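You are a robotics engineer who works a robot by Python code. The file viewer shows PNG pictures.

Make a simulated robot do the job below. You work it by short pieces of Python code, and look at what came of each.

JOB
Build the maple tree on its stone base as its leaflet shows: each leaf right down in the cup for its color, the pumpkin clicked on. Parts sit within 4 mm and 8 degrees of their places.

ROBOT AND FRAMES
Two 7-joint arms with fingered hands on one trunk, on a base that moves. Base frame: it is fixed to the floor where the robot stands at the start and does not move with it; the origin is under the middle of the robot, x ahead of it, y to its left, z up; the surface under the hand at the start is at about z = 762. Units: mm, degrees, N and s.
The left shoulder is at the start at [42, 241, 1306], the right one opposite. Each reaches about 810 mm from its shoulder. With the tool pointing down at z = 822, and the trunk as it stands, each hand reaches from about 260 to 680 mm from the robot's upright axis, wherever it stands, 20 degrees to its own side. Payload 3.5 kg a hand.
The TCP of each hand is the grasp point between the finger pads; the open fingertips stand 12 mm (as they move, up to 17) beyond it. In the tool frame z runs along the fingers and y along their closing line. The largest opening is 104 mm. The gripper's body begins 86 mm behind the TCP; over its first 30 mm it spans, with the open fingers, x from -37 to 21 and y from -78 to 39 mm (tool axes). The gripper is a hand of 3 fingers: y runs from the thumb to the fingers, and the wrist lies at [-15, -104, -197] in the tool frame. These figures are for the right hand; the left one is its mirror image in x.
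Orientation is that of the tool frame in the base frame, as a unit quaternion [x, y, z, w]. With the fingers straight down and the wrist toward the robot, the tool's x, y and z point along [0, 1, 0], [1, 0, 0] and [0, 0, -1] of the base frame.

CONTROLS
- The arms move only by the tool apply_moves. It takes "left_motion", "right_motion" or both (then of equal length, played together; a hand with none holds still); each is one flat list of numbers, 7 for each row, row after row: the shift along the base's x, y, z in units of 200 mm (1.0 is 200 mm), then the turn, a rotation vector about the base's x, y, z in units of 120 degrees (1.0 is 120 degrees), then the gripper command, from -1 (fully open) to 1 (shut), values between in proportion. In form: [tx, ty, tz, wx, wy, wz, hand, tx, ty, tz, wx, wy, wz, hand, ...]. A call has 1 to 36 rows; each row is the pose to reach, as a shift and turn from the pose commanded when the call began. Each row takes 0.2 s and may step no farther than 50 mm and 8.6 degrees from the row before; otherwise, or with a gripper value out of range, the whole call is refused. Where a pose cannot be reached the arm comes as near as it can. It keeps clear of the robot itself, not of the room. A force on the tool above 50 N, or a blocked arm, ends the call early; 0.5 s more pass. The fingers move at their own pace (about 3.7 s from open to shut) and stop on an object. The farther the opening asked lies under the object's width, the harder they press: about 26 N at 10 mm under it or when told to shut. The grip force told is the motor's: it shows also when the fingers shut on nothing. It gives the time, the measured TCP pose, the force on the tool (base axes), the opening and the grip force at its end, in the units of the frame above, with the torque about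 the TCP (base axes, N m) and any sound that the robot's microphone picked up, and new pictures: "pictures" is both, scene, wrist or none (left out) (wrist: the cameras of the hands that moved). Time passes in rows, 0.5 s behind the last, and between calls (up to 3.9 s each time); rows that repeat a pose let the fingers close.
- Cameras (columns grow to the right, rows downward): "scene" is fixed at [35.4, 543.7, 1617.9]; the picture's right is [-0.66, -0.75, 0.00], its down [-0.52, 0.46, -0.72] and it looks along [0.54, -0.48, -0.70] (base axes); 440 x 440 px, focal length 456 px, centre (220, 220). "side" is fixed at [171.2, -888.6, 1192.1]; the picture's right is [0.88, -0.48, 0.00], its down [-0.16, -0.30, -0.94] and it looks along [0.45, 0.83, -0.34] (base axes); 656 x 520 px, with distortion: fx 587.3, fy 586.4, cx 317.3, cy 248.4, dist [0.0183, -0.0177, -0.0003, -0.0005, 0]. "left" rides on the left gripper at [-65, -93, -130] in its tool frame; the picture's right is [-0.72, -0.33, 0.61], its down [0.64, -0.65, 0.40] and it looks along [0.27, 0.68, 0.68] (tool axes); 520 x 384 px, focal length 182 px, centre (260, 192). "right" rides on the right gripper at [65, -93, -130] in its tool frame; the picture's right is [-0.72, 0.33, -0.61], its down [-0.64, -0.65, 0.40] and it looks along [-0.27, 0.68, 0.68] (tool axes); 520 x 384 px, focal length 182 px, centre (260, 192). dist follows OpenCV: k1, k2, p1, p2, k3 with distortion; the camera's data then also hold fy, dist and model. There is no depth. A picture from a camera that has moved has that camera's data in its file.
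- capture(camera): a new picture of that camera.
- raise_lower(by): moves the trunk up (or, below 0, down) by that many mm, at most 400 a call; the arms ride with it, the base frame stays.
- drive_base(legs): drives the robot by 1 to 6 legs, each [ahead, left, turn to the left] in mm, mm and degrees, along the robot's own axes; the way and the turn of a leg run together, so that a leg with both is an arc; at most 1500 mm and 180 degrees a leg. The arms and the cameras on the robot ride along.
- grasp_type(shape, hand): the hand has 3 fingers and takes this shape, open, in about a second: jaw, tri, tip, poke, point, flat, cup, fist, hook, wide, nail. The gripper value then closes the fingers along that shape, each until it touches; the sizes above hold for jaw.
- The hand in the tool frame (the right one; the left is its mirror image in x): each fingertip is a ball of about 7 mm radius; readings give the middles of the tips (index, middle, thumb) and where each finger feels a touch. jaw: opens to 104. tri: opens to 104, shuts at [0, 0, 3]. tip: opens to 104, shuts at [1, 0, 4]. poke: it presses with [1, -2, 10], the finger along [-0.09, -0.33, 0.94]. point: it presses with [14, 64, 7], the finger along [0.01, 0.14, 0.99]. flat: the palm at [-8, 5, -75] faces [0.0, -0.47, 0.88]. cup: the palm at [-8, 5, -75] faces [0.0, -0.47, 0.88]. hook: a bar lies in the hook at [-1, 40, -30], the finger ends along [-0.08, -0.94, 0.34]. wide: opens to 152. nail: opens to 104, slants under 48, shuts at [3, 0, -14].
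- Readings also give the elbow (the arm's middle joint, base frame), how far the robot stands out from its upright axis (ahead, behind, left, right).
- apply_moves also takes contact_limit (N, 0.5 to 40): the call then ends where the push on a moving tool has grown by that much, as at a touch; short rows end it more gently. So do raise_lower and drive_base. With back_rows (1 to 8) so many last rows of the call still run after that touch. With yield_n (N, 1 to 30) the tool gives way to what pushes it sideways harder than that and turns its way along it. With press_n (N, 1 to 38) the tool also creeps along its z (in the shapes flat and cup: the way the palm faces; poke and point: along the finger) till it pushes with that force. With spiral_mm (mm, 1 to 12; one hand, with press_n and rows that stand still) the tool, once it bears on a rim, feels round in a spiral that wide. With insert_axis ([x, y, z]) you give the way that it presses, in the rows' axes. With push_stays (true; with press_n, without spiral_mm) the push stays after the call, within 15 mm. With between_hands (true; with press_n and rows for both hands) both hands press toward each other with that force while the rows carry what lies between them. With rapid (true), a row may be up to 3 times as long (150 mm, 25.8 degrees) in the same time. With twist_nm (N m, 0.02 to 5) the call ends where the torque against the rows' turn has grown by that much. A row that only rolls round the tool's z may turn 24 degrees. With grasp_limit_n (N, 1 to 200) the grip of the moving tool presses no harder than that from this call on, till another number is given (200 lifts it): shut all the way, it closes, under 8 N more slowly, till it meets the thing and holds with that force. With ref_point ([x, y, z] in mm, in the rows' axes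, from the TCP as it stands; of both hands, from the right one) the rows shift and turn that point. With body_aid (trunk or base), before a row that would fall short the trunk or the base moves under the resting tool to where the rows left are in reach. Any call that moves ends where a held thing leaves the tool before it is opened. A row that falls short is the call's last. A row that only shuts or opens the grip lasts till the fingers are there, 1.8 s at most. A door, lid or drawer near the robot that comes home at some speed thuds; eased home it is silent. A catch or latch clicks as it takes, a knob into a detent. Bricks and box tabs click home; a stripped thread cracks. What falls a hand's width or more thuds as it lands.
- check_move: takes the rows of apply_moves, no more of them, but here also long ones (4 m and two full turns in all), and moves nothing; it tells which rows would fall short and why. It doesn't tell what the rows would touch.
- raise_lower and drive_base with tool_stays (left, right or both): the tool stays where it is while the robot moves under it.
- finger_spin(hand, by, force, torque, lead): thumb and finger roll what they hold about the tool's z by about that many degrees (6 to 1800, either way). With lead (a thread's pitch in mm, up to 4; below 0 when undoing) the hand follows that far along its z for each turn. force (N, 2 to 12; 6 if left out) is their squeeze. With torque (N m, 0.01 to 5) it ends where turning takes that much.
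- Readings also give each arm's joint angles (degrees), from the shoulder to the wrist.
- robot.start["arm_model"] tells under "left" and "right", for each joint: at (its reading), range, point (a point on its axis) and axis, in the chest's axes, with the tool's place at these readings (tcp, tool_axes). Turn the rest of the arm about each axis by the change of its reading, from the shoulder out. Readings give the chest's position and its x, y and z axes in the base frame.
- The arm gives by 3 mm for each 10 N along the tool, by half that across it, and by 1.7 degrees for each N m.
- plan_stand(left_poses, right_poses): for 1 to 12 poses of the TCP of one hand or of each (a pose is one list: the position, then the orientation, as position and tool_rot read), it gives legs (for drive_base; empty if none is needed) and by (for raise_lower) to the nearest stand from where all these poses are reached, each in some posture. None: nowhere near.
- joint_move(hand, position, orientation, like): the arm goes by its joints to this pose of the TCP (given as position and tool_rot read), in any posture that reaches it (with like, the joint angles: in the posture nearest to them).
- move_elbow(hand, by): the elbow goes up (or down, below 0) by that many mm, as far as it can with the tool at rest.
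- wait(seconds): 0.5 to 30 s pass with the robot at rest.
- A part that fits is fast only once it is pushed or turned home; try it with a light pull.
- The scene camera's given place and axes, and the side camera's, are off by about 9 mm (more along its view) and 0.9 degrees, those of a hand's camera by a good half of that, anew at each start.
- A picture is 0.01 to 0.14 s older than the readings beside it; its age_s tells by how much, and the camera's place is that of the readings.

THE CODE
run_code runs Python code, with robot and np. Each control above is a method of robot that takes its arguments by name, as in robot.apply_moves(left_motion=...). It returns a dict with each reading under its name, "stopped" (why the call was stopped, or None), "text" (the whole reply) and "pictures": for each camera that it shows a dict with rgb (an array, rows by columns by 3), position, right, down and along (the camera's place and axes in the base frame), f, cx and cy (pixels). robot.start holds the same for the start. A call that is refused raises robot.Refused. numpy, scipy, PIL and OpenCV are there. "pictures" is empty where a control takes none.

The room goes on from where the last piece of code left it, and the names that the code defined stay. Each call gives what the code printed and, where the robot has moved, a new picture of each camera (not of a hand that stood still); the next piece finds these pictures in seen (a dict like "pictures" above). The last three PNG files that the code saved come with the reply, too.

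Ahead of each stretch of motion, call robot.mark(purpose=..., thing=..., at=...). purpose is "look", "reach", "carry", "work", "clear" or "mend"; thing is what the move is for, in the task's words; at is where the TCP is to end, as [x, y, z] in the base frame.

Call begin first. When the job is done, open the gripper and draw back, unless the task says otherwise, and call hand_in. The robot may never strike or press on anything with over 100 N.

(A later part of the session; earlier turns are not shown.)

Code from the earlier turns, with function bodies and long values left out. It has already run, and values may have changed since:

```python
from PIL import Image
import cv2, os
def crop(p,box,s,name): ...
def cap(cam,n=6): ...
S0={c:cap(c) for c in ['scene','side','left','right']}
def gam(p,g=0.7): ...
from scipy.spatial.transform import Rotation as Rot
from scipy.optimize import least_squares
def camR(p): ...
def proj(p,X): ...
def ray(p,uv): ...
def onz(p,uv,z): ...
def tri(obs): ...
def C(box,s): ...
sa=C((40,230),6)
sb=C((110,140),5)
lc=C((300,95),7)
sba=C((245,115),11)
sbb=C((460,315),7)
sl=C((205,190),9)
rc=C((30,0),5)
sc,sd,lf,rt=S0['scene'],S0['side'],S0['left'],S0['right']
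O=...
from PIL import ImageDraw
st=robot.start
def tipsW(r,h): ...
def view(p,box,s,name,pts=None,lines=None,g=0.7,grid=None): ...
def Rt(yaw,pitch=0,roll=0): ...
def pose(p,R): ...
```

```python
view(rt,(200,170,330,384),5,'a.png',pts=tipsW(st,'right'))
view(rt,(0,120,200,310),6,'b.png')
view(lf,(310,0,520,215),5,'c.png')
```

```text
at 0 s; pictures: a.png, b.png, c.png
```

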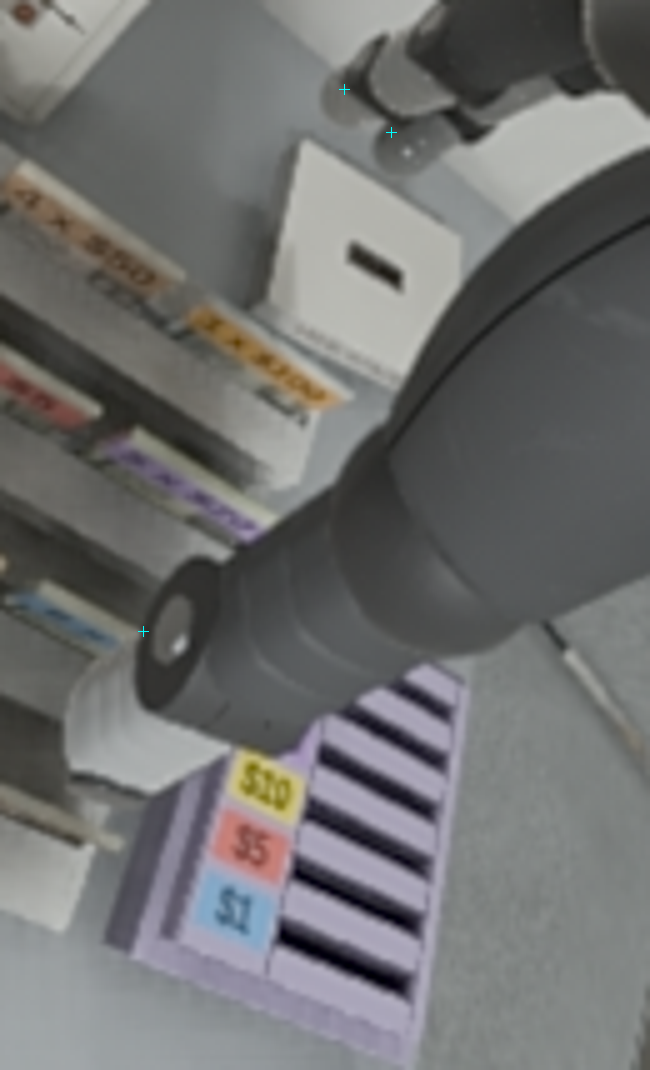

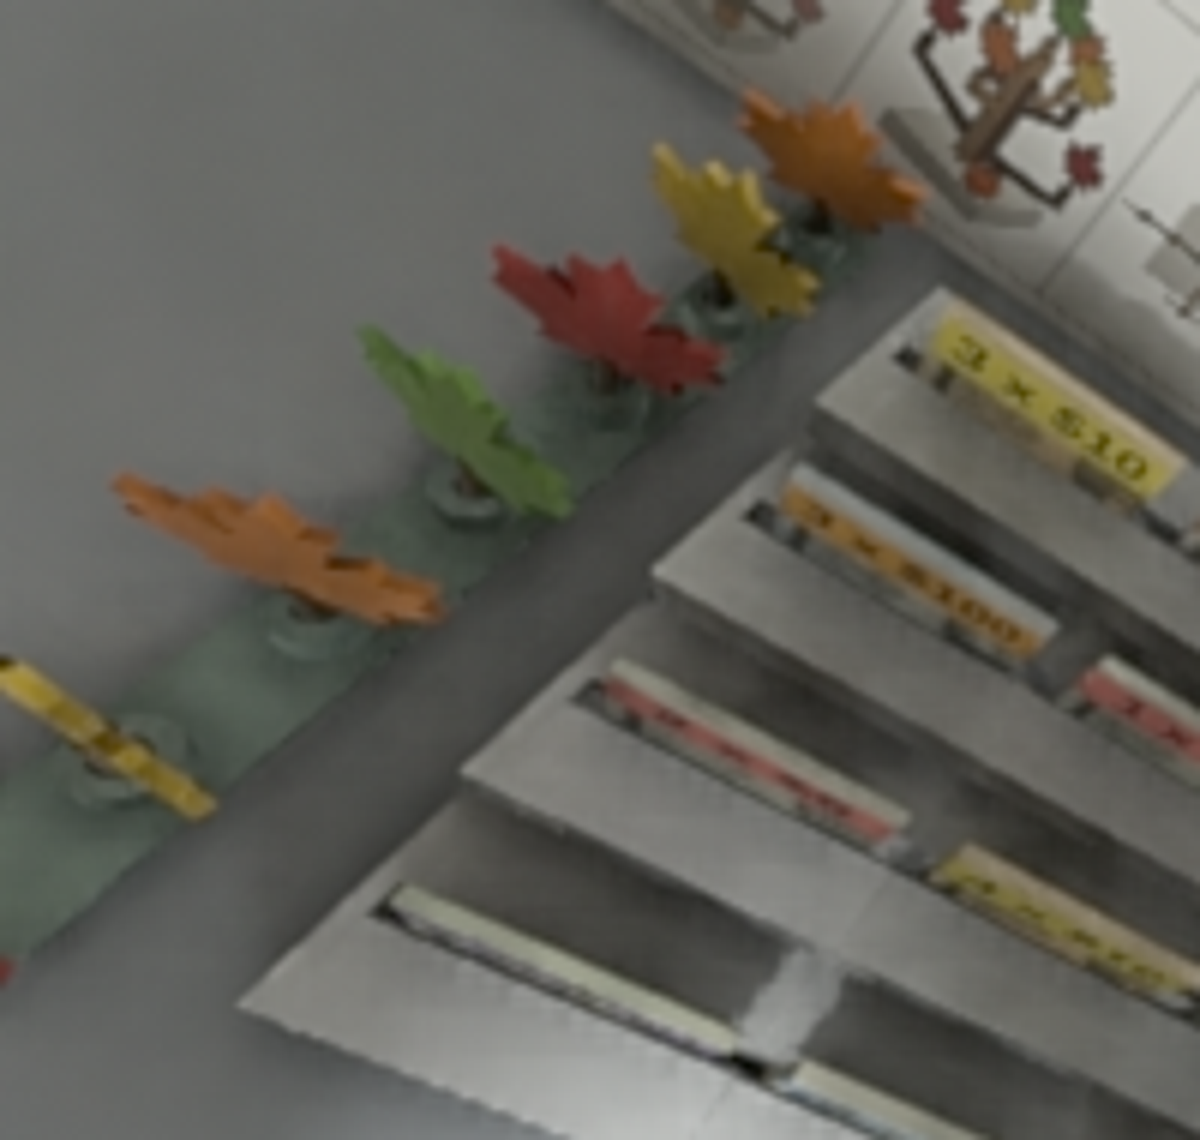

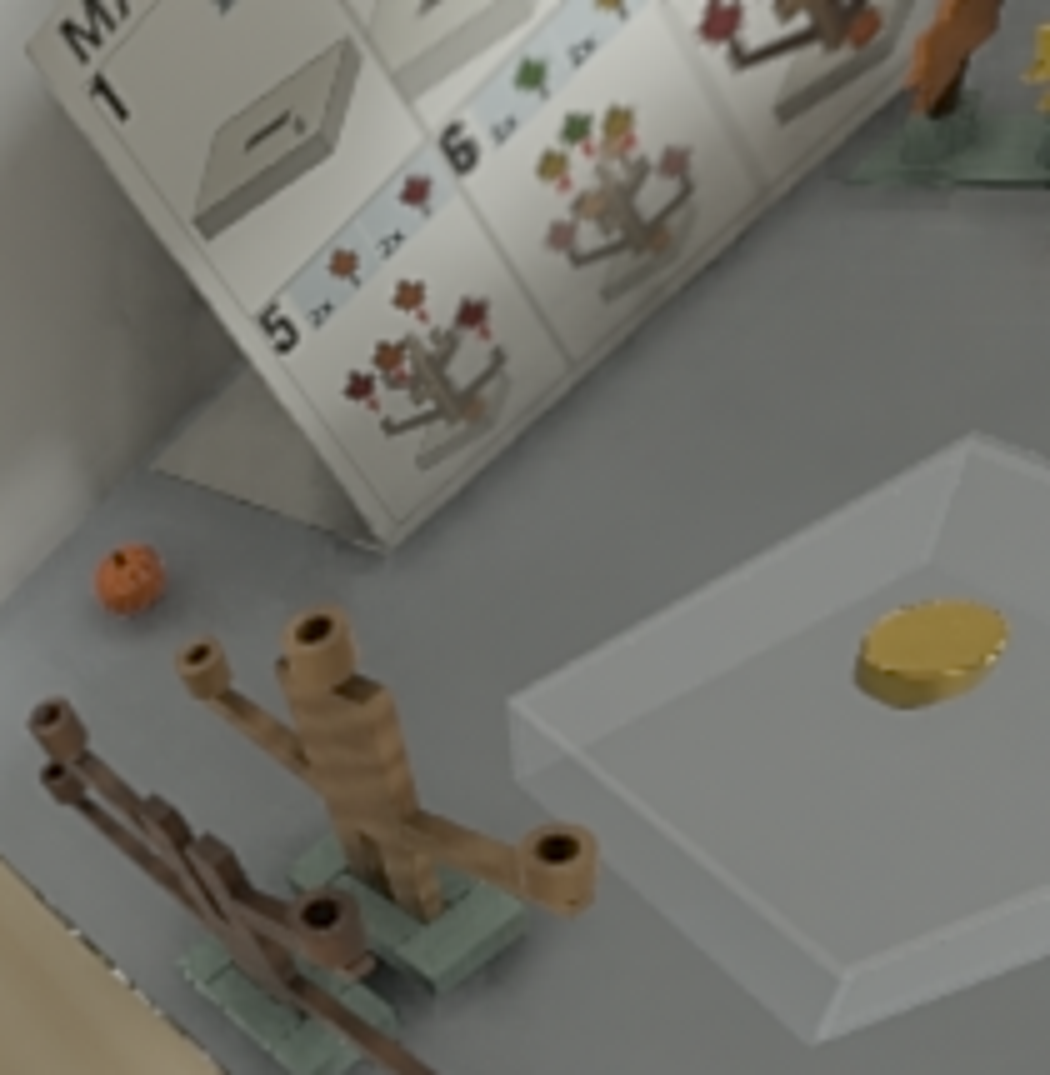

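```python
view(sd,(190,290,540,520),3.5,'a.png')
view(sc,(300,85,440,245),7,'b.png')
view(sc,(140,250,260,390),7,'c.png')
```

```text
at 0 s; pictures: a.png, b.png, c.png
```

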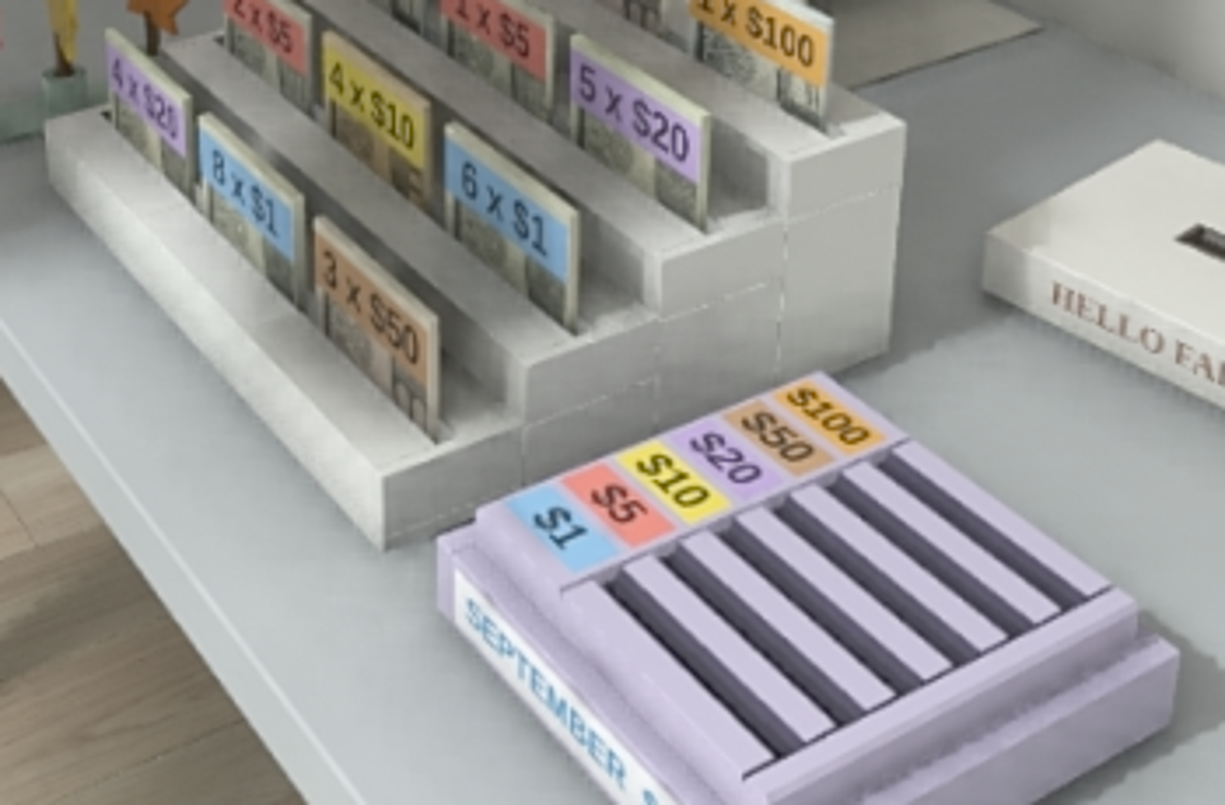

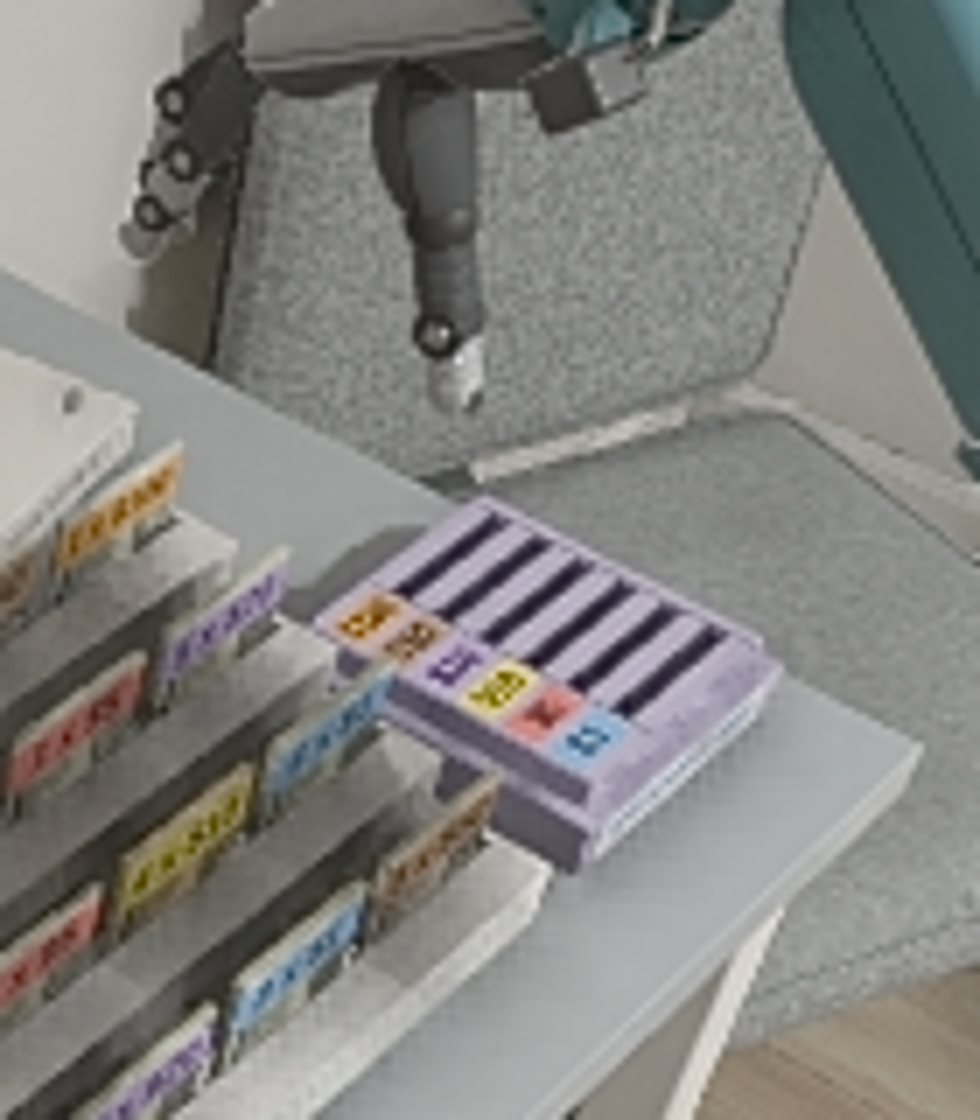

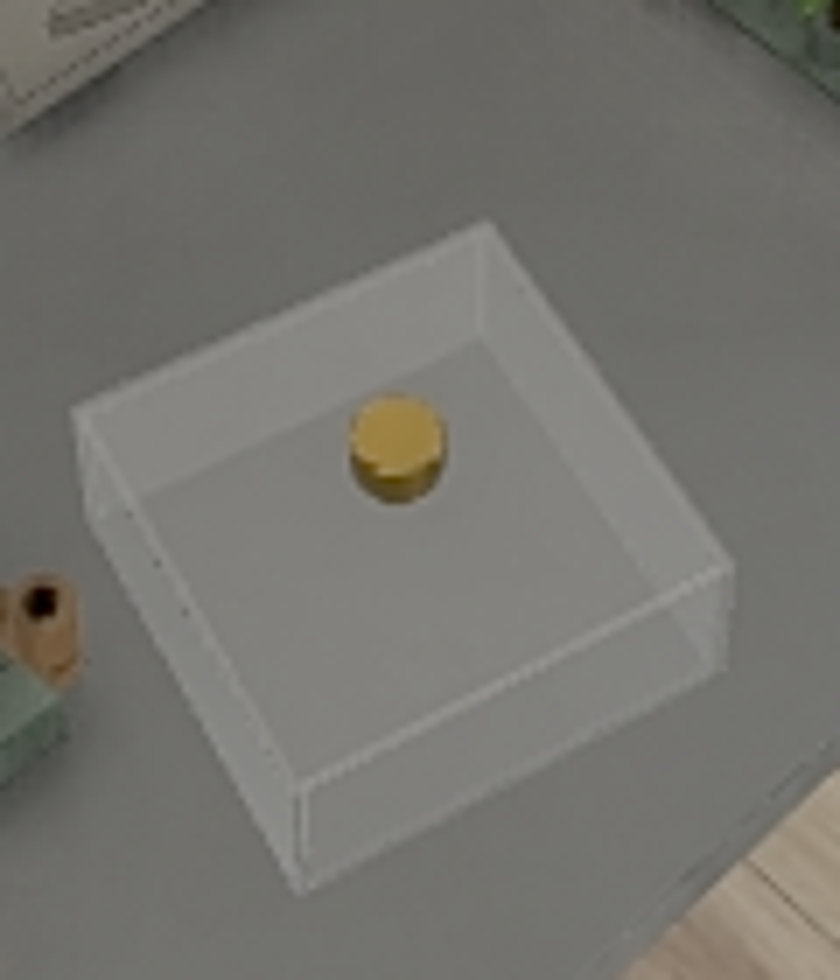

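```python
IMG={c:(c,S0[c]) for c in S0}
ra=C((200,170),5); rb=C((0,120),6); l2=C((310,0),5); d2=C((190,290),3.5); s2=C((300,85),7); s3=C((140,250),7); s1=C((80,85),6); d1=C((270,115),5); d3=C((220,70),8); d4=C((0,0),2.4)
OB={}
def add(name,img,uv,sig=0.5): OB.setdefault(name,{})[img]=(np.array(uv,float),sig)
for k,v in O.items():
    for c,uv in v: add(k,c,uv)
add('knob','scene',s3(397,436)); add('knob','left',l2(935,640))
add('B1','right',ra(305,138)); add('B2','right',ra(462,238)); add('slot','right',ra(376,266))
add('B4','side',sbb(82,293)); add('B4','scene',sba(585,545),1.5)
add('B3b','side',sbb(803,761)); add('B4b','side',sbb(76,405),0.8)
for n,a,b,c in [('d1',ra(233,912),d2(556,527),s2(589,742)),('d5',ra(250,847),d2(615,504),s2(544,713)),('d10',ra(265,786),d2(672,482),s2(499,688))]:
    add(n,'right',a); add(n,'side',b); add(n,'scene',c)
add('st1L','right',rb(238,1004)); add('st1L','side',d2(45,122)); add('st1L','scene',sl(985,675),1.5)
add('st2L','right',rb(461,771)); add('st2L','side',d2(160,45),1); add('st2L','scene',sl(836,512))
add('st3L','right',rb(651,571)); add('st3L','scene',sl(686,349)); add('st3L','side',sb(785,713),1)
add('st4L','right',rb(815,402)); add('st4L','scene',sl(541,190))
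add('st4Lb','right',rb(941,286)); add('st4Lb','scene',sl(398,96))
add('st1R','right',ra(63,931)); add('st1R','side',d2(384,469)); add('st1R','scene',s2(551,868))
add('lfTL','scene',s1(44,418),0.8); add('lfTL','left',l2(26,46),0.8)
add('lfTR','scene',s1(855,38),0.8); add('lfTR','side',d1(1076,189),0.8); add('lfTR','right',rc(1268,538),0.8)
add('lfBL','scene',s1(360,1108),0.8); add('lfBL','left',l2(388,548),0.8); add('lfBL','right',rc(36,368),0.8)
add('lfP','scene',s1(501,328)); add('lfP','side',d1(577,204)); add('lfP','right',rc(804,213))
add('lfP2','scene',s1(484,488)); add('lfP2','side',d1(460,321)); add('lfP2','right',rc(650,262))
add('lfG','scene',s1(542,655)); add('lfG','side',d1(373,489)); add('lfG','right',rc(546,406)); add('lfG','left',l2(531,75))
add('lfR','scene',s1(427,721)); add('lfR','side',d1(290,454)); add('lfR','right',rc(406,288)); add('lfR','left',l2(415,191))
add('lfO','scene',s1(348,768)); add('lfO','side',d1(237,432)); add('lfO','right',rc(306,203)); add('lfO','left',l2(343,263))
add('bx1','scene',s3(73,410)); add('bx1','left',l2(510,703))
add('bx2','scene',s3(488,220)); add('bx2','left',l2(975,432))
add('bx3','scene',s3(298,790)); add('bx3','left',l2(848,975))
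add('bx3b','scene',s3(300,893)); add('bx3b','left',l2(815,1043))
add('bx4b','scene',s3(725,668)); add('bx4b','side',sb(157,725))
add('st1Rb','side',d2(385,548))
add('or2','scene',sl(152,318)); add('or2','left',l2(940,112),0.8); add('or2','right',rb(820,228),0.8)
add('yel2','scene',sl(260,398)); add('yel2','right',rb(718,298),0.8)
add('gr','scene',sl(492,572)); add('gr','right',rb(470,487))
add('rth0','side',d3(222,632)); add('rth0','scene',s2(452,388))
add('rmid0','side',d3(948,592),1); add('rind0','side',d3(888,570),1); add('rind0','scene',s2(140,235),1)
add('lth0','side',d4(179,217))
PRI={}  # name:(xyz,sig)
tw=tipsW(st,'right'); PRI['rind0']=(tw[0],[1,1,1]);PRI['rmid0']=(tw[1],[1,1,1]);PRI['rth0']=(tw[2],[1,1,1]);PRI['lth0']=(tipsW(st,'left')[2],[1,1,1])
for n in ['B3b','B4b','bx3b','bx4b','st1Rb']: PRI[n]=(np.array([600,0,762.]),[1e4,1e4,1.5])
def cons(L):
    r=[]
    for a,b in [('B3','B3b'),('B4','B4b'),('bx3','bx3b'),('st1R','st1Rb')]: r+=list((L[a]-L[b])[:2]/0.3)
    for g in [['B1','B2','B3','B4','slot'],['Dhn','Dhf'],['Dln','Dlf'],['Lnear','Lfar'],['bx1','bx2','bx3'],['st1L','st1R'],['d1','d5','d10'],['red1','yel1','gr','yel2','or2'],['st4L','st4Lb'],['B3b','B4b','bx3b','bx4b','st1Rb']]:
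        r+=[(L[a][2]-L[g[0]][2])/0.5 for a in g[1:]]
    r+=list((L['B1']+L['B3']-L['B2']-L['B4'])[:2]/0.3)
    u=L['B2']-L['B1'];v=L['B3']-L['B2']; r.append(u@v/np.linalg.norm(u)/0.3)
    return r
CAMS=['scene','side','left','right']; DC={c:np.zeros(6) for c in CAMS}; DI={}
def corr(cam,p,d=None,e=None):
    d=DC[cam] if d is None else d
    if e is not None: d=d+e
    R=camR(p); q=dict(p); q['position']=np.array(p['position'])+R.T@d[:3]
    R2=Rot.from_rotvec(np.radians(d[3:])).as_matrix()@R
    q['right'],q['down'],q['along']=R2; return q
LM={}; XC=[]
def BA(verbose=True):
    names=[n for n in OB if len(OB[n])>1 or n in PRI]
    for n in names:
        if n not in LM:
            ob=[(corr(*IMG[i]),uv) for i,(uv,s) in OB[n].items()]
            LM[n]=tri(ob)[0] if len(ob)>1 else onz(ob[0][0],ob[0][1],PRI[n][0][2])
    him=[i for i in IMG if IMG[i][0] in('left','right')]
    byimg={i:[(n,)+OB[n][i] for n in names if i in OB[n]] for i in IMG}
    def un(x):
        dc={c:x[6*k:6*k+6] for k,c in enumerate(CAMS)}; di={i:x[24+6*k:30+6*k] for k,i in enumerate(him)}
        o=24+6*len(him); return dc,di,{n:x[o+3*k:o+3*k+3] for k,n in enumerate(names)}
    def f(x):
        dc,di,L=un(x); r=[]
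        for i,(c,p) in IMG.items():
            ob=byimg[i]
            if not ob: continue
            q=corr(c,p,dc[c],di.get(i)); 
            r.append(((proj(q,[L[o[0]] for o in ob])-np.array([o[1] for o in ob]))/np.array([o[2] for o in ob])[:,None]).ravel())
        for c in CAMS: r.append(dc[c]/(np.array([6,6,10,.6,.6,.6])*(1 if c in('scene','side') else 0.55)))
        for i in him: r.append(di[i]/np.array([.6,.6,.6,.08,.08,.08]))
        for n,(X,s) in PRI.items():
            if n in L: r.append((L[n]-X)/np.array(s))
        r.append(np.array(cons(L)))
        for g in XC: r.append(np.array(g(L)))
        return np.concatenate(r)
    x0=np.concatenate([DC[c] for c in CAMS]+[DI.get(i,np.zeros(6)) for i in him]+[LM[n] for n in names])
    s=least_squares(f,x0,loss='soft_l1',f_scale=2,x_scale='jac')
    dc,di,L=un(s.x); DC.update(dc); DI.update(di); LM.update(L)
    cov=np.linalg.pinv(s.jac.T@s.jac); sg=un(np.sqrt(np.diag(cov)))
    if verbose:
        print('cost',s.cost,len(s.fun)-len(x0))
        for c in CAMS: print(c,np.round(DC[c],2).tolist(),np.round(sg[0][c],2).tolist())
        for n in names:
            res={i:(proj(cp(i),LM[n])[0]-uv).round(1).tolist() for i,(uv,s_) in OB[n].items()}
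            bad={i:v for i,v in res.items() if np.hypot(*v)>0.9}
            if verbose is True or n in verbose or bad: print(n,LM[n],sg[2][n],bad)
def cp(i): return corr(IMG[i][0],IMG[i][1],None,DI.get(i))
import time;t0=time.time();BA();print(time.time()-t0)
```

```text
cost 36.7792860076814 156
scene [3.53, -0.64, 10.35, 0.22, -1.04, 1.18] [3.24, 2.41, 3.69, 0.13, 0.17, 0.13]
side [0.44, -1.08, 10.81, -0.34, 0.07, -0.24] [1.84, 1.83, 2.9, 0.12, 0.12, 0.1]
left [13.78, -10.47, 7.47, 0.0, 0.21, -0.04] [2.88, 2.03, 1.9, 0.18, 0.21, 0.16]
right [0.83, -1.91, 13.48, -0.2, -0.04, -0.07] [1.59, 1.8, 1.34, 0.19, 0.19, 0.15]
Ltop [512.4 336.4 951.1] [1.4 2.3 1.3] {}
Lnear [438.7 332.3 894.4] [1.3 2.3 1.2] {}
Lfar [585.4 340.4 894.2] [1.6 2.3 1.2] {}
Dhn [444.2 394.8 937.6] [1.4 2.5 1.3] {}
Dhf [573.2 401.6 937.6] [1.7 2.5 1.3] {}
Dln [396.1 391.8 857.1] [1.3 2.5 1.3] {}
Dlf [620.7 404.8 857.1] [1.8 2.5 1.4] {}
pump [774.7 283.  773.9] [13.6  5.2 14.2] {}
B1 [ 800.6 -345.5  785.4] [1.8 1.8 1. ] {}
B2 [ 830.5 -488.1  785.2] [2.  2.1 1. ] {}
B3 [ 714.9 -512.3  785.5] [1.7 2.  1. ] {}
peg [ 731.4 -483.   795.7] [2.  2.1 1.3] {}
slot [ 758.5 -429.   785.4] [1.8 1.9 1. ] {}
red1 [381.6 -50.2 777.1] [1.2 1.8 1. ] {}
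yel1 [426.4 -47.3 777.2] [1.2 1.8 1.1] {}
knob [445.9 210.  843. ] [1.2 2.  1.2] {}
B4 [ 685.  -369.7  785.4] [1.7 1.9 1. ] {'scene': [-1.2, 0.5]}
B3b [ 715.  -512.4  760.9] [1.7 2.  0.7] {}
B4b [ 685.1 -369.8  761. ] [1.7 1.9 0.8] {}
d1 [ 441.2 -454.5  799.6] [1.4 1.7 1. ] {}
d5 [ 462.1 -453.8  799.7] [1.4 1.7 1. ] {}
d10 [ 483.1 -452.9  799.5] [1.4 1.7 1. ] {}
st1L [ 397.5 -109.3  788.4] [1.1 1.6 1.1] {}
st2L [ 451.4 -105.7  808.8] [1.1 1.5 1.5] {}
st3L [ 505.8 -102.2  829.9] [1.2 1.5 1.4] {}
st4L [560.  -99.3 850.4] [1.4 1.5 1.6] {}
st4Lb [613.9 -96.  850.4] [1.6 1.6 1.6] {}
st1R [ 414.8 -393.7  788.7] [1.3 1.6 1.1] {'side': [-0.3, 0.9]}
lfTL [ 818.3  208.3 1016.3] [7.1 3.8 4. ] {}
lfTR [ 839.7 -200.9 1017.8] [2.1 1.9 1.4] {}
lfBL [669.7 202.1 762.7] [1.9 2.2 2. ] {}
lfP [804.8  17.8 980.1] [1.8 1.8 1.2] {}
lfP2 [775.8  51.1 932.6] [1.8 1.8 1.2] {}
lfG [738.8  53.4 870.3] [1.6 1.7 1.1] {}
lfR [735.7 112.9 870.2] [1.6 1.8 1.2] {}
lfO [733.4 152.1 870.3] [1.7 1.9 1.2] {}
bx1 [526.7 267.6 819.4] [1.9 2.4 1.9] {}
bx2 [502.  128.1 819.5] [1.7 2.4 2. ] {}
bx3 [389.3 292.3 819.4] [1.3 2.3 1.9] {}
bx3b [389.3 292.3 761. ] [1.4 2.3 0.8] {}
bx4b [363.6 152.5 760.7] [1.3 2.1 0.8] {}
st1Rb [ 414.8 -393.8  760.7] [1.3 1.6 0.8] {}
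or2 [646.5 -36.7 777. ] [1.7 1.8 1.1] {}
yel2 [601.7 -38.  777.1] [1.7 1.8 1.1] {}
gr [512.9 -42.9 777. ] [1.3 1.6 1.1] {}
rth0 [ 430.9 -237.3 1066. ] [0.8 0.9 0.8] {}
rmid0 [ 547.9 -247.5 1063. ] [0.9 1.  0.9] {}
rind0 [ 546.8 -231.3 1064.1] [0.9 0.9 0.9] {}
lth0 [ 340.   528.9 1080.2] [0.9 1.  1. ] {}
2.358699083328247
at 0 s; pictures: none, as the robot has not moved
```

```python
view(cp('left'),(190,150,330,340),6,'a.png',pts=tipsW(st,'left'))
view(cp('right'),(190,150,330,340),6,'b.png',pts=tipsW(st,'right'))
print(proj(lf,tipsW(st,'left')),proj(rt,tipsW(st,'right')))
```

```text
[[251.7 186. ]
 [241.2 195.7]
 [292.2 293.3]] [[268.9 187.9]
 [278.4 196.5]
 [228.6 296.2]]
at 0 s; pictures: a.png, b.png
```

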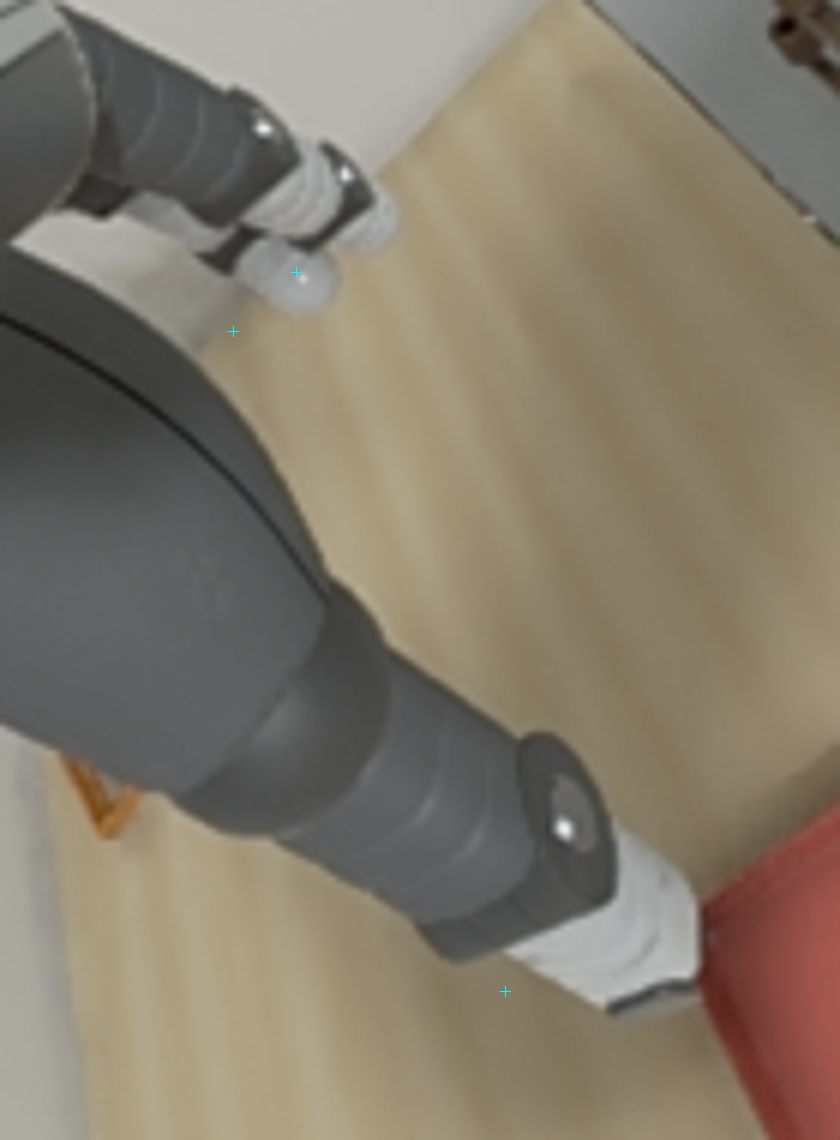

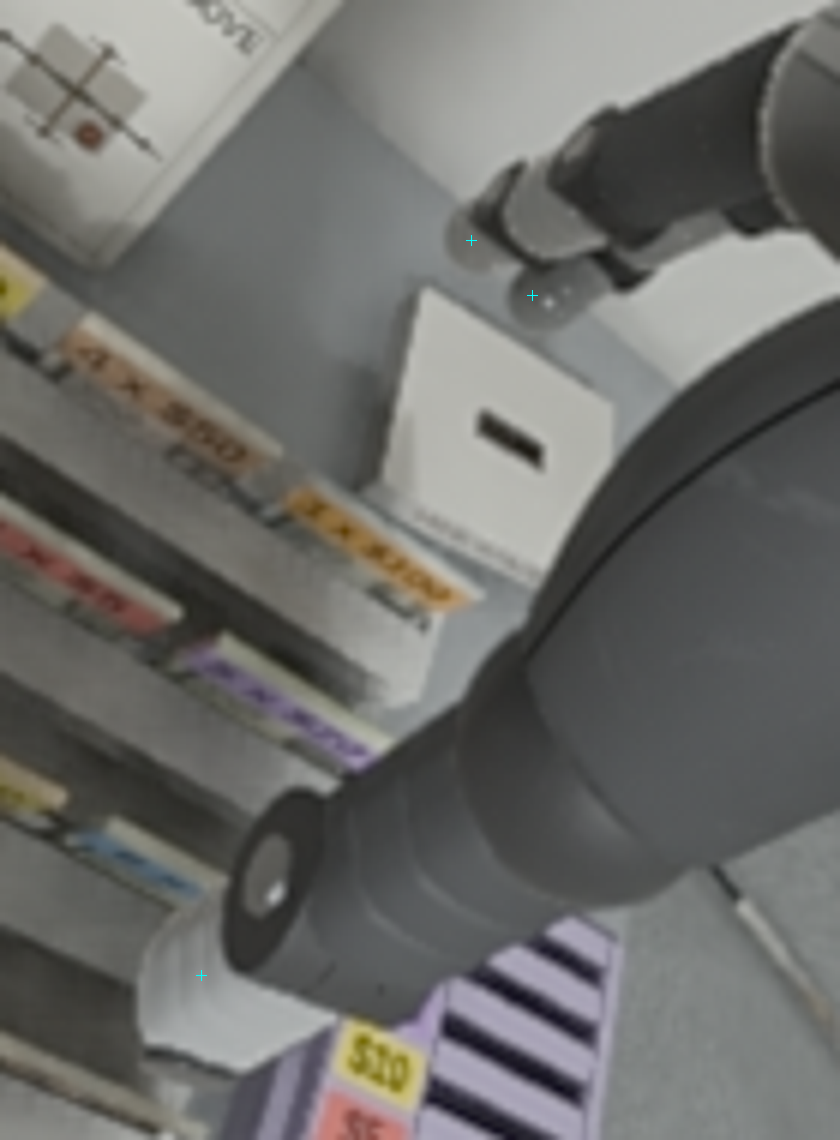

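```python
ft=C((190,150),6)
tl=tipsW(st,'left'); PRI['lind0']=(tl[0],[1,1,1]);PRI['lmid0']=(tl[1],[1,1,1])
add('lind0','left',ft(368,218),0.8);add('lmid0','left',ft(305,282),0.8);add('lth0','left',ft(638,942),1.5)
add('rind0','right',ft(478,240),0.8);add('rmid0','right',ft(545,297),0.8);add('rth0','right',ft(205,1010),1.5)
for n in ['lind0','lmid0']: LM[n]=PRI[n][0].copy()
for n in ['B3b','B4b','bx3b','bx4b','st1Rb']: PRI[n]=(np.array([600,0,762.]),[1e4,1e4,8])
PRI['pump']=(np.array([600,0,776.]),[1e4,1e4,4])
def BA(verbose=True):
    names=[n for n in OB if len(OB[n])>1 or n in PRI]
    for n in names:
        if n not in LM:
            ob=[(corr(*IMG[i]),uv) for i,(uv,s) in OB[n].items()]
            LM[n]=tri(ob)[0] if len(ob)>1 else onz(ob[0][0],ob[0][1],PRI[n][0][2])
    him=[i for i in IMG if IMG[i][0] in('left','right')]
    byimg={i:[(n,)+OB[n][i] for n in names if i in OB[n]] for i in IMG}
    def un(x):
        dc={c:x[6*k:6*k+6] for k,c in enumerate(CAMS)}; di={i:x[24+6*k:30+6*k] for k,i in enumerate(him)}
        o=24+6*len(him); return dc,di,{n:x[o+3*k:o+3*k+3] for k,n in enumerate(names)}
    def f(x):
        dc,di,L=un(x); r=[]
        for i,(c,p) in IMG.items():
            ob=byimg[i]
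            if not ob: continue
            q=corr(c,p,dc[c],di.get(i)); 
            e=((proj(q,[L[o[0]] for o in ob])-np.array([o[1] for o in ob]))/np.array([o[2] for o in ob])[:,None]).ravel()
            r.append(e/(1+e*e/9)**.25)
        for c in CAMS: r.append(dc[c]/(np.array([6,6,12,.6,.6,.6])*(1 if c in('scene','side') else 0.55)))
        for i in him: r.append(di[i]/np.array([.6,.6,.6,.08,.08,.08]))
        for n,(X,s) in PRI.items():
            if n in L: r.append((L[n]-X)/np.array(s))
        r.append(np.array(cons(L)))
        for g in XC: r.append(np.array(g(L)))
        return np.concatenate(r)
    x0=np.concatenate([DC[c] for c in CAMS]+[DI.get(i,np.zeros(6)) for i in him]+[LM[n] for n in names])
    s=least_squares(f,x0,x_scale='jac',max_nfev=20)
    dc,di,L=un(s.x); DC.update(dc); DI.update(di); LM.update(L)
    cov=np.linalg.pinv(s.jac.T@s.jac); sg=un(np.sqrt(np.diag(cov)))
    if verbose is not False:
        print('cost',s.cost,len(s.fun)-len(x0))
        for c in CAMS: print(c,np.round(DC[c],2).tolist(),np.round(sg[0][c],2).tolist())
        for n in names:
            res={i:(proj(cp(i),LM[n])[0]-uv).round(1).tolist() for i,(uv,s_) in OB[n].items()}
            bad={i:v for i,v in res.items() if np.hypot(*v)>0.9}
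            if verbose is True or n in verbose or bad: print(n,LM[n],sg[2][n],bad)
BA()
```

```text
cost 34.556982589658986 171
scene [-3.68, 1.92, -11.14, 0.32, -0.98, 0.96] [2.67, 2.23, 1.87, 0.12, 0.15, 0.11]
side [-2.37, 2.32, -3.97, -0.31, -0.22, -0.31] [1.7, 1.73, 2.62, 0.11, 0.1, 0.1]
left [0.64, -1.37, 10.28, -0.03, 0.17, -0.23] [1.07, 1.12, 1.64, 0.17, 0.18, 0.13]
right [-0.35, -3.41, 12.7, -0.11, -0.05, -0.29] [1.05, 1.09, 1.13, 0.17, 0.16, 0.13]
Ltop [516.9 349.6 946.9] [1.2 1.  1.2] {}
Lnear [441.4 345.7 888.7] [1.1 1.1 1.2] {}
Lfar [591.7 353.7 888.6] [1.3 1.1 1.2] {}
Dhn [447.3 409.7 932.9] [1.1 1.1 1.2] {}
Dhf [579.6 416.3 932.9] [1.4 1.1 1.2] {}
Dln [398.  406.9 850.4] [1.1 1.1 1.3] {}
Dlf [628.3 419.7 850.4] [1.5 1.2 1.3] {}
pump [776.6 297.9 775. ] [4.2 1.9 3.9] {}
B1 [ 809.5 -347.6  776.8] [1.7 1.6 1.2] {}
B2 [ 839.3 -493.8  776.6] [1.8 1.9 1.3] {}
B3 [ 721.2 -517.9  776.8] [1.6 1.8 1.3] {}
peg [ 738.2 -488.1  787.3] [1.9 1.9 1.5] {}
slot [ 765.9 -433.   776.7] [1.7 1.7 1.3] {}
red1 [381.1 -44.7 768.9] [1.1 1.4 1.1] {}
yel1 [426.9 -41.8 769.1] [1.1 1.4 1.1] {}
knob [448.2 220.8 836.2] [1.1 1.2 1.3] {}
B4 [ 691.3 -371.8  776.7] [1.6 1.6 1.3] {'scene': [-1.4, 0.5]}
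B3b [ 721.2 -518.   751.4] [1.6 1.8 1.2] {}
B4b [ 691.3 -371.8  751.5] [1.6 1.6 1.3] {}
d1 [ 440.7 -457.4  791.4] [1.2 1.5 1.2] {}
d5 [ 462.1 -456.8  791.4] [1.3 1.5 1.2] {}
d10 [ 483.6 -456.   791.3] [1.3 1.5 1.2] {}
st1L [ 397.5 -104.8  780.1] [1.  1.1 1.3] {}
st2L [ 452.6 -101.5  801.3] [1.  1.  1.5] {}
st3L [508.1 -98.2 823. ] [1.1 1.  1.5] {}
st4L [563.5 -95.5 844. ] [1.3 1.  1.6] {}
st4Lb [618.6 -92.3 844. ] [1.5 1.1 1.6] {}
st1R [ 414.  -395.   780.4] [1.2 1.3 1.2] {}
lfTL [ 831.3  216.8 1012.8] [7.  3.5 4. ] {}
lfTR [ 849.  -200.7 1015.1] [2.  1.6 1.4] {}
lfBL [677.1 212.4 754.4] [1.7 1.4 2. ] {}
lfP [814.4  22.9 976.6] [1.5 1.2 1.2] {}
lfP2 [784.9  57.2 928. ] [1.5 1.2 1.3] {}
lfG [747.3  60.  864.1] [1.3 1.1 1.2] {}
lfR [744.4 120.8 864.2] [1.4 1.1 1.2] {}
lfO [742.1 160.9 864.3] [1.4 1.1 1.3] {}
bx1 [531.4 279.4 811.7] [1.8 1.3 2.1] {}
bx2 [505.5 136.6 811.7] [1.6 1.7 2.2] {}
bx3 [390.6 305.  811.7] [1.2 1.1 2.1] {}
bx3b [390.6 305.  751.5] [1.2 1.1 1.3] {}
bx4b [363.7 162.5 751.4] [1.2 1.4 1.2] {}
st1Rb [ 414.  -395.1  751.2] [1.2 1.3 1.2] {}
or2 [652.3 -31.6 768.8] [1.6 1.4 1.2] {}
yel2 [606.6 -32.9 768.9] [1.6 1.4 1.2] {}
gr [515.7 -37.6 768.8] [1.2 1.1 1.2] {}
rth0 [ 429.9 -237.2 1064.9] [0.7 0.8 0.7] {'right': [0.6, -2.4]}
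rmid0 [ 548.7 -247.9 1063. ] [0.8 0.8 0.8] {}
rind0 [ 547.7 -231.  1063.7] [0.8 0.8 0.8] {}
lth0 [ 339.1  528.7 1079.9] [0.8 0.8 0.9] {'left': [-1.0, -1.3]}
lind0 [ 456.2  521.6 1079.3] [0.9 0.8 0.9] {}
lmid0 [ 456.3  539.2 1078.6] [0.9 0.8 0.9] {}
at 0 s; pictures: none, as the robot has not moved
```

```python
sc,sd=cp('scene'),cp('side')
TZ=751.5
for uv in [(286,116.5),(432,191.5),(170,440),(0,276)]: print('table',onz(sc,uv,TZ))
print('corner',onz(sd,(88,247),TZ),'wood',onz(sd,(0,261),TZ),'legs',onz(sc,(355,331),0),onz(sd,(143,519),0))
print('casters',onz(sc,(379,297),25),onz(sc,(425,272),25),'seat',onz(sc,(407,232),450),onz(sc,(440,222),450),onz(sc,(440,165),470))
print('wall corner',onz(sd,(220,172),TZ))
for z in (762,765,768): print('pump',onz(sc,sa(279,163),z),onz(cp('left'),lc(252,146),z),onz(cp('right'),rc(98,140),z))
print(tri([(sc,sa(271,128)),(cp('left'),lc(237,115)),(cp('right'),rc(112,107))]))
AM=st['arm_model']
def fk(h,q):
    m=AM[h]; pts=[np.array(p,float) for p in m['point']]; ax=[np.array(a,float) for a in m['axis']]
    R=np.eye(3); t=np.zeros(3); out=[]
    for i in range(7):
        out.append(R@pts[i]+t)
        Ri=Rot.from_rotvec(ax[i]/np.linalg.norm(ax[i])*np.radians(q[i]-m['at'][i])).as_matrix()
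        t=t+R@(pts[i]-Ri@pts[i]); R=R@Ri
    return R@np.array(m['tcp'])+t, R@np.array(m['tool_axes']).T, np.array(out)
for j4 in (2,10,20,30,45,60,90,144):
    q=list(AM['right']['at']); q[3]=j4; o=fk('right',q)[2]; print(j4,np.linalg.norm(o[5]-o[1]))
im=Image.new('RGB',(1200,400))
im.paste(view(sc,(72,243,100,271),14.3,None),(0,0)); im.paste(view(cp('left'),(324,104,348,128),16.7,None),(400,0)); im.paste(view(cp('right'),(34,12,66,44),12.5,None),(800,0)); im.save('a.png')
```

```text
table [ 925.2 -583.   751.5]
table [ 366.6 -613.7  751.5]
table [311.6 398.  751.5]
table [878.5 477.2 751.5]
corner [309.9 435.2 751.5] wood [136.2 433.2 751.5] legs [ 398.2 -566.     0. ] [344.2 393.3   0. ]
casters [ 426.7 -766.4   25. ] [  370.3 -1045.3    25. ] seat [ 422.8 -739.3  450. ] [ 371.2 -880.4  450. ] [  543.1 -1172.3   470. ]
wall corner [ 830.5 1025.   751.5]
pump [788.9 294.  762. ] [788.7 293.1 762. ] [787.2 305.3 762. ]
pump [786.2 294.9 765. ] [785.4 294.2 765. ] [784.5 301.9 765. ]
pump [783.6 295.8 768. ] [782.2 295.4 768. ] [781.8 298.6 768. ]
(array([786. , 294.2, 785.6]), [[0.1, 0.2], [-0.2, -0.2], [-0.1, 0.2]])
2 580.883745739876
10 582.7765187477735
20 581.1563366984344
30 575.1202454578836
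45 557.8964199655004
60 531.1447969358185
90 451.05783434676846
144 234.94652365440976
at 0 s; pictures: a.png
```

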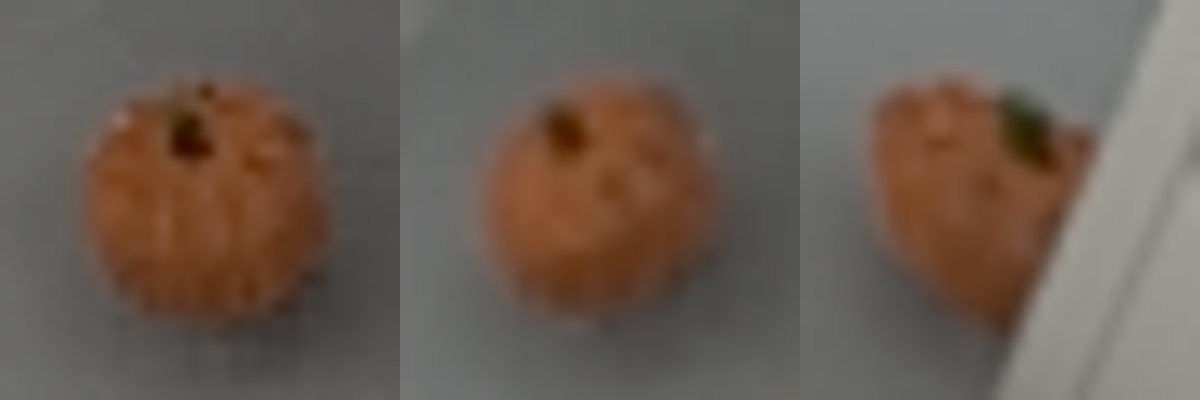

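```python
LAST={'r':st}
def show(r,keys=('position','tool_rot','contact_force','moment','opening','grip_force','fingertips','joint angles','elbow'),h='right'):
    LAST['r']=r
    print('t',r.get('t'),'stopped:',r['stopped'])
    for k,v in r.items():
        if k in('text','pictures','stopped','t','arm_model') or k.startswith('left' if h=='right' else 'right'): continue
        print('  ',k,v)
    if h+'_tool_rot' in r: print('   yaw,pitch,roll',ypr(Rot.from_quat(r[h+'_tool_rot'])))
def ypr(R):
    e=(R*Rt(0).inv()).as_euler('ZYX',degrees=True); return np.round([e[0],-e[1],e[2]],2).tolist()
robot.mark(purpose='reach',thing='pumpkin',at=[785,295,768])
th=np.radians(55); M=np.array([[np.sin(th),-(1-np.cos(th))],[1-np.cos(th),np.sin(th)]])/th
al=np.linalg.solve(M,[60,0]); print(al)
r=robot.drive_base(legs=[[float(al[0]),float(al[1]),55]]); show(r); print(r['text'])
print({a:b for a,b in r['pictures']['scene'].items() if a!='rgb'})
```

```text
[ 55.3 -28.8]
t 3.0 stopped: None
   right_position [541.8, 251.1, 1066.2]
   right_tool_rot [0.315, 0.949, 0.0, 0.0]
   right_contact_force [-0.2, -0.2, -0.2]
   right_moment [0.0, -0.02, -0.01]
   right_opening 103.6
   right_grip_force 0.0
   right_shape jaw
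   right_fingertips [[5.5, 57.2, 3.0], [-10.6, 58.2, 3.8], [-0.6, -58.5, 1.5]]
   right_joint angles [31.9, 17.6, -10.2, 118.4, 16.1, -105.8, 17.6]
   right_elbow [443.1, -31.0, 1066.6]
   trunk travel left (down, up) [-401.0, 353.0]
   robot x, y, heading [59.4, -3.7, 53.1]
   stands out [566.0, 240.0, 587.0, 389.0]
   chest position [72.5, 15.1, 1306.5]
   chest axes [[0.5965, 0.8003, -0.0609], [-0.8018, 0.5976, -0.0002], [0.0362, 0.0489, 0.9981]]
   yaw,pitch,roll [53.28, -0.0, 0.0]
t: 3.0
left_position: [-124.7, 632.4, 1080.0]
left_tool_rot: [0.315, 0.949, -0.001, 0.0]
left_contact_force: [0.7, 0.3, 0.2]
left_moment: [-0.05, -0.01, 0.01]
left_opening: 103.7
left_grip_force: 0.3
left_shape: jaw
left_fingertips: [[-6.2, 58.0, 2.9], [11.5, 58.3, 3.2], [0.7, -57.9, 2.4]]
left_joint angles: [1.3, 52.6, 33.8, 106.4, 59.7, -87.6, -5.7]
left_elbow: [-297.3, 340.0, 1134.9]
right_position: [541.8, 251.1, 1066.2]
right_tool_rot: [0.315, 0.949, 0.0, 0.0]
right_contact_force: [-0.2, -0.2, -0.2]
right_moment: [0.0, -0.02, -0.01]
right_opening: 103.6
right_grip_force: 0.0
right_shape: jaw
right_fingertips: [[5.5, 57.2, 3.0], [-10.6, 58.2, 3.8], [-0.6, -58.5, 1.5]]
right_joint angles: [31.9, 17.6, -10.2, 118.4, 16.1, -105.8, 17.6]
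right_elbow: [443.1, -31.0, 1066.6]
trunk travel left (down, up): [-401.0, 353.0]
robot x, y, heading: [59.4, -3.7, 53.1]
stands out: [566.0, 240.0, 587.0, 389.0]
chest position: [72.5, 15.1, 1306.5]
chest axes: [[0.5965, 0.8003, -0.0609], [-0.8018, 0.5976, -0.0002], [0.0362, 0.0489, 0.9981]]
{'position': array([  35.4,  543.7, 1617.9]), 'right': array([-0.7, -0.7,  0. ]), 'down': array([-0.5,  0.5, -0.7]), 'along': array([ 0.5, -0.5, -0.7]), 'f': 456.0, 'cx': 220.0, 'cy': 220.0, 'age_s': 0.043}
at 3 s; pictures: scene, right, left, side
```

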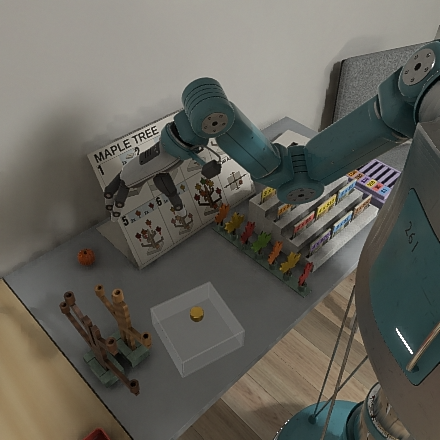

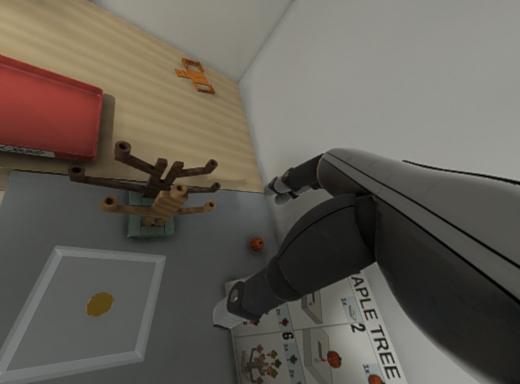

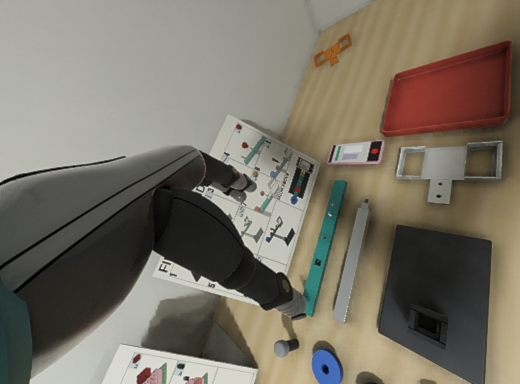

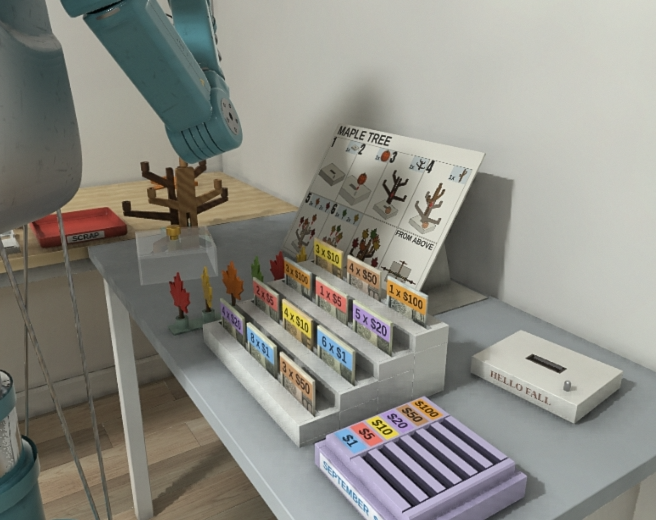

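```python
def snap(name,cam='right',n=5):
    IMG[name]=(cam,cap(cam,n)); return cp(name)
p=snap('r1')
names=['Ltop','Lnear','Lfar','Dhn','Dhf','Dln','Dlf','pump','knob','bx1','bx2','bx3']
view(p,(60,125,275,265),6,'a.png',pts=[LM[n] for n in names])
view(p,(0,225,420,384),3.2,'b.png',pts=[LM[n] for n in names+['lfP','lfP2','lfR','lfO','lfG','lfBL']])
pl=corr('left',seen['left']); print([onz(pl,uv,752) for uv in [(320,160),(283,300),(255,368)]])
print({n:proj(p,LM[n])[0] for n in names})
```

```text
[array([140.9, 810.3, 752. ]), array([-259.6,  773.5,  752. ]), array([-423.2,  784.1,  752. ])]
{'Ltop': array([182.3, 187.8]), 'Lnear': array([111.6, 200.8]), 'Lfar': array([213.1, 204.2]), 'Dhn': array([125.9, 145.9]), 'Dhf': array([215. , 163.1]), 'Dln': array([ 78.9, 170.1]), 'Dlf': array([218.5, 184.9]), 'pump': array([257.6, 242.1]), 'knob': array([102.2, 303.2]), 'bx1': array([166.9, 254.7]), 'bx2': array([144.5, 359.9]), 'bx3': array([ 57.5, 245. ])}
at 3 s; pictures: a.png, b.png
```

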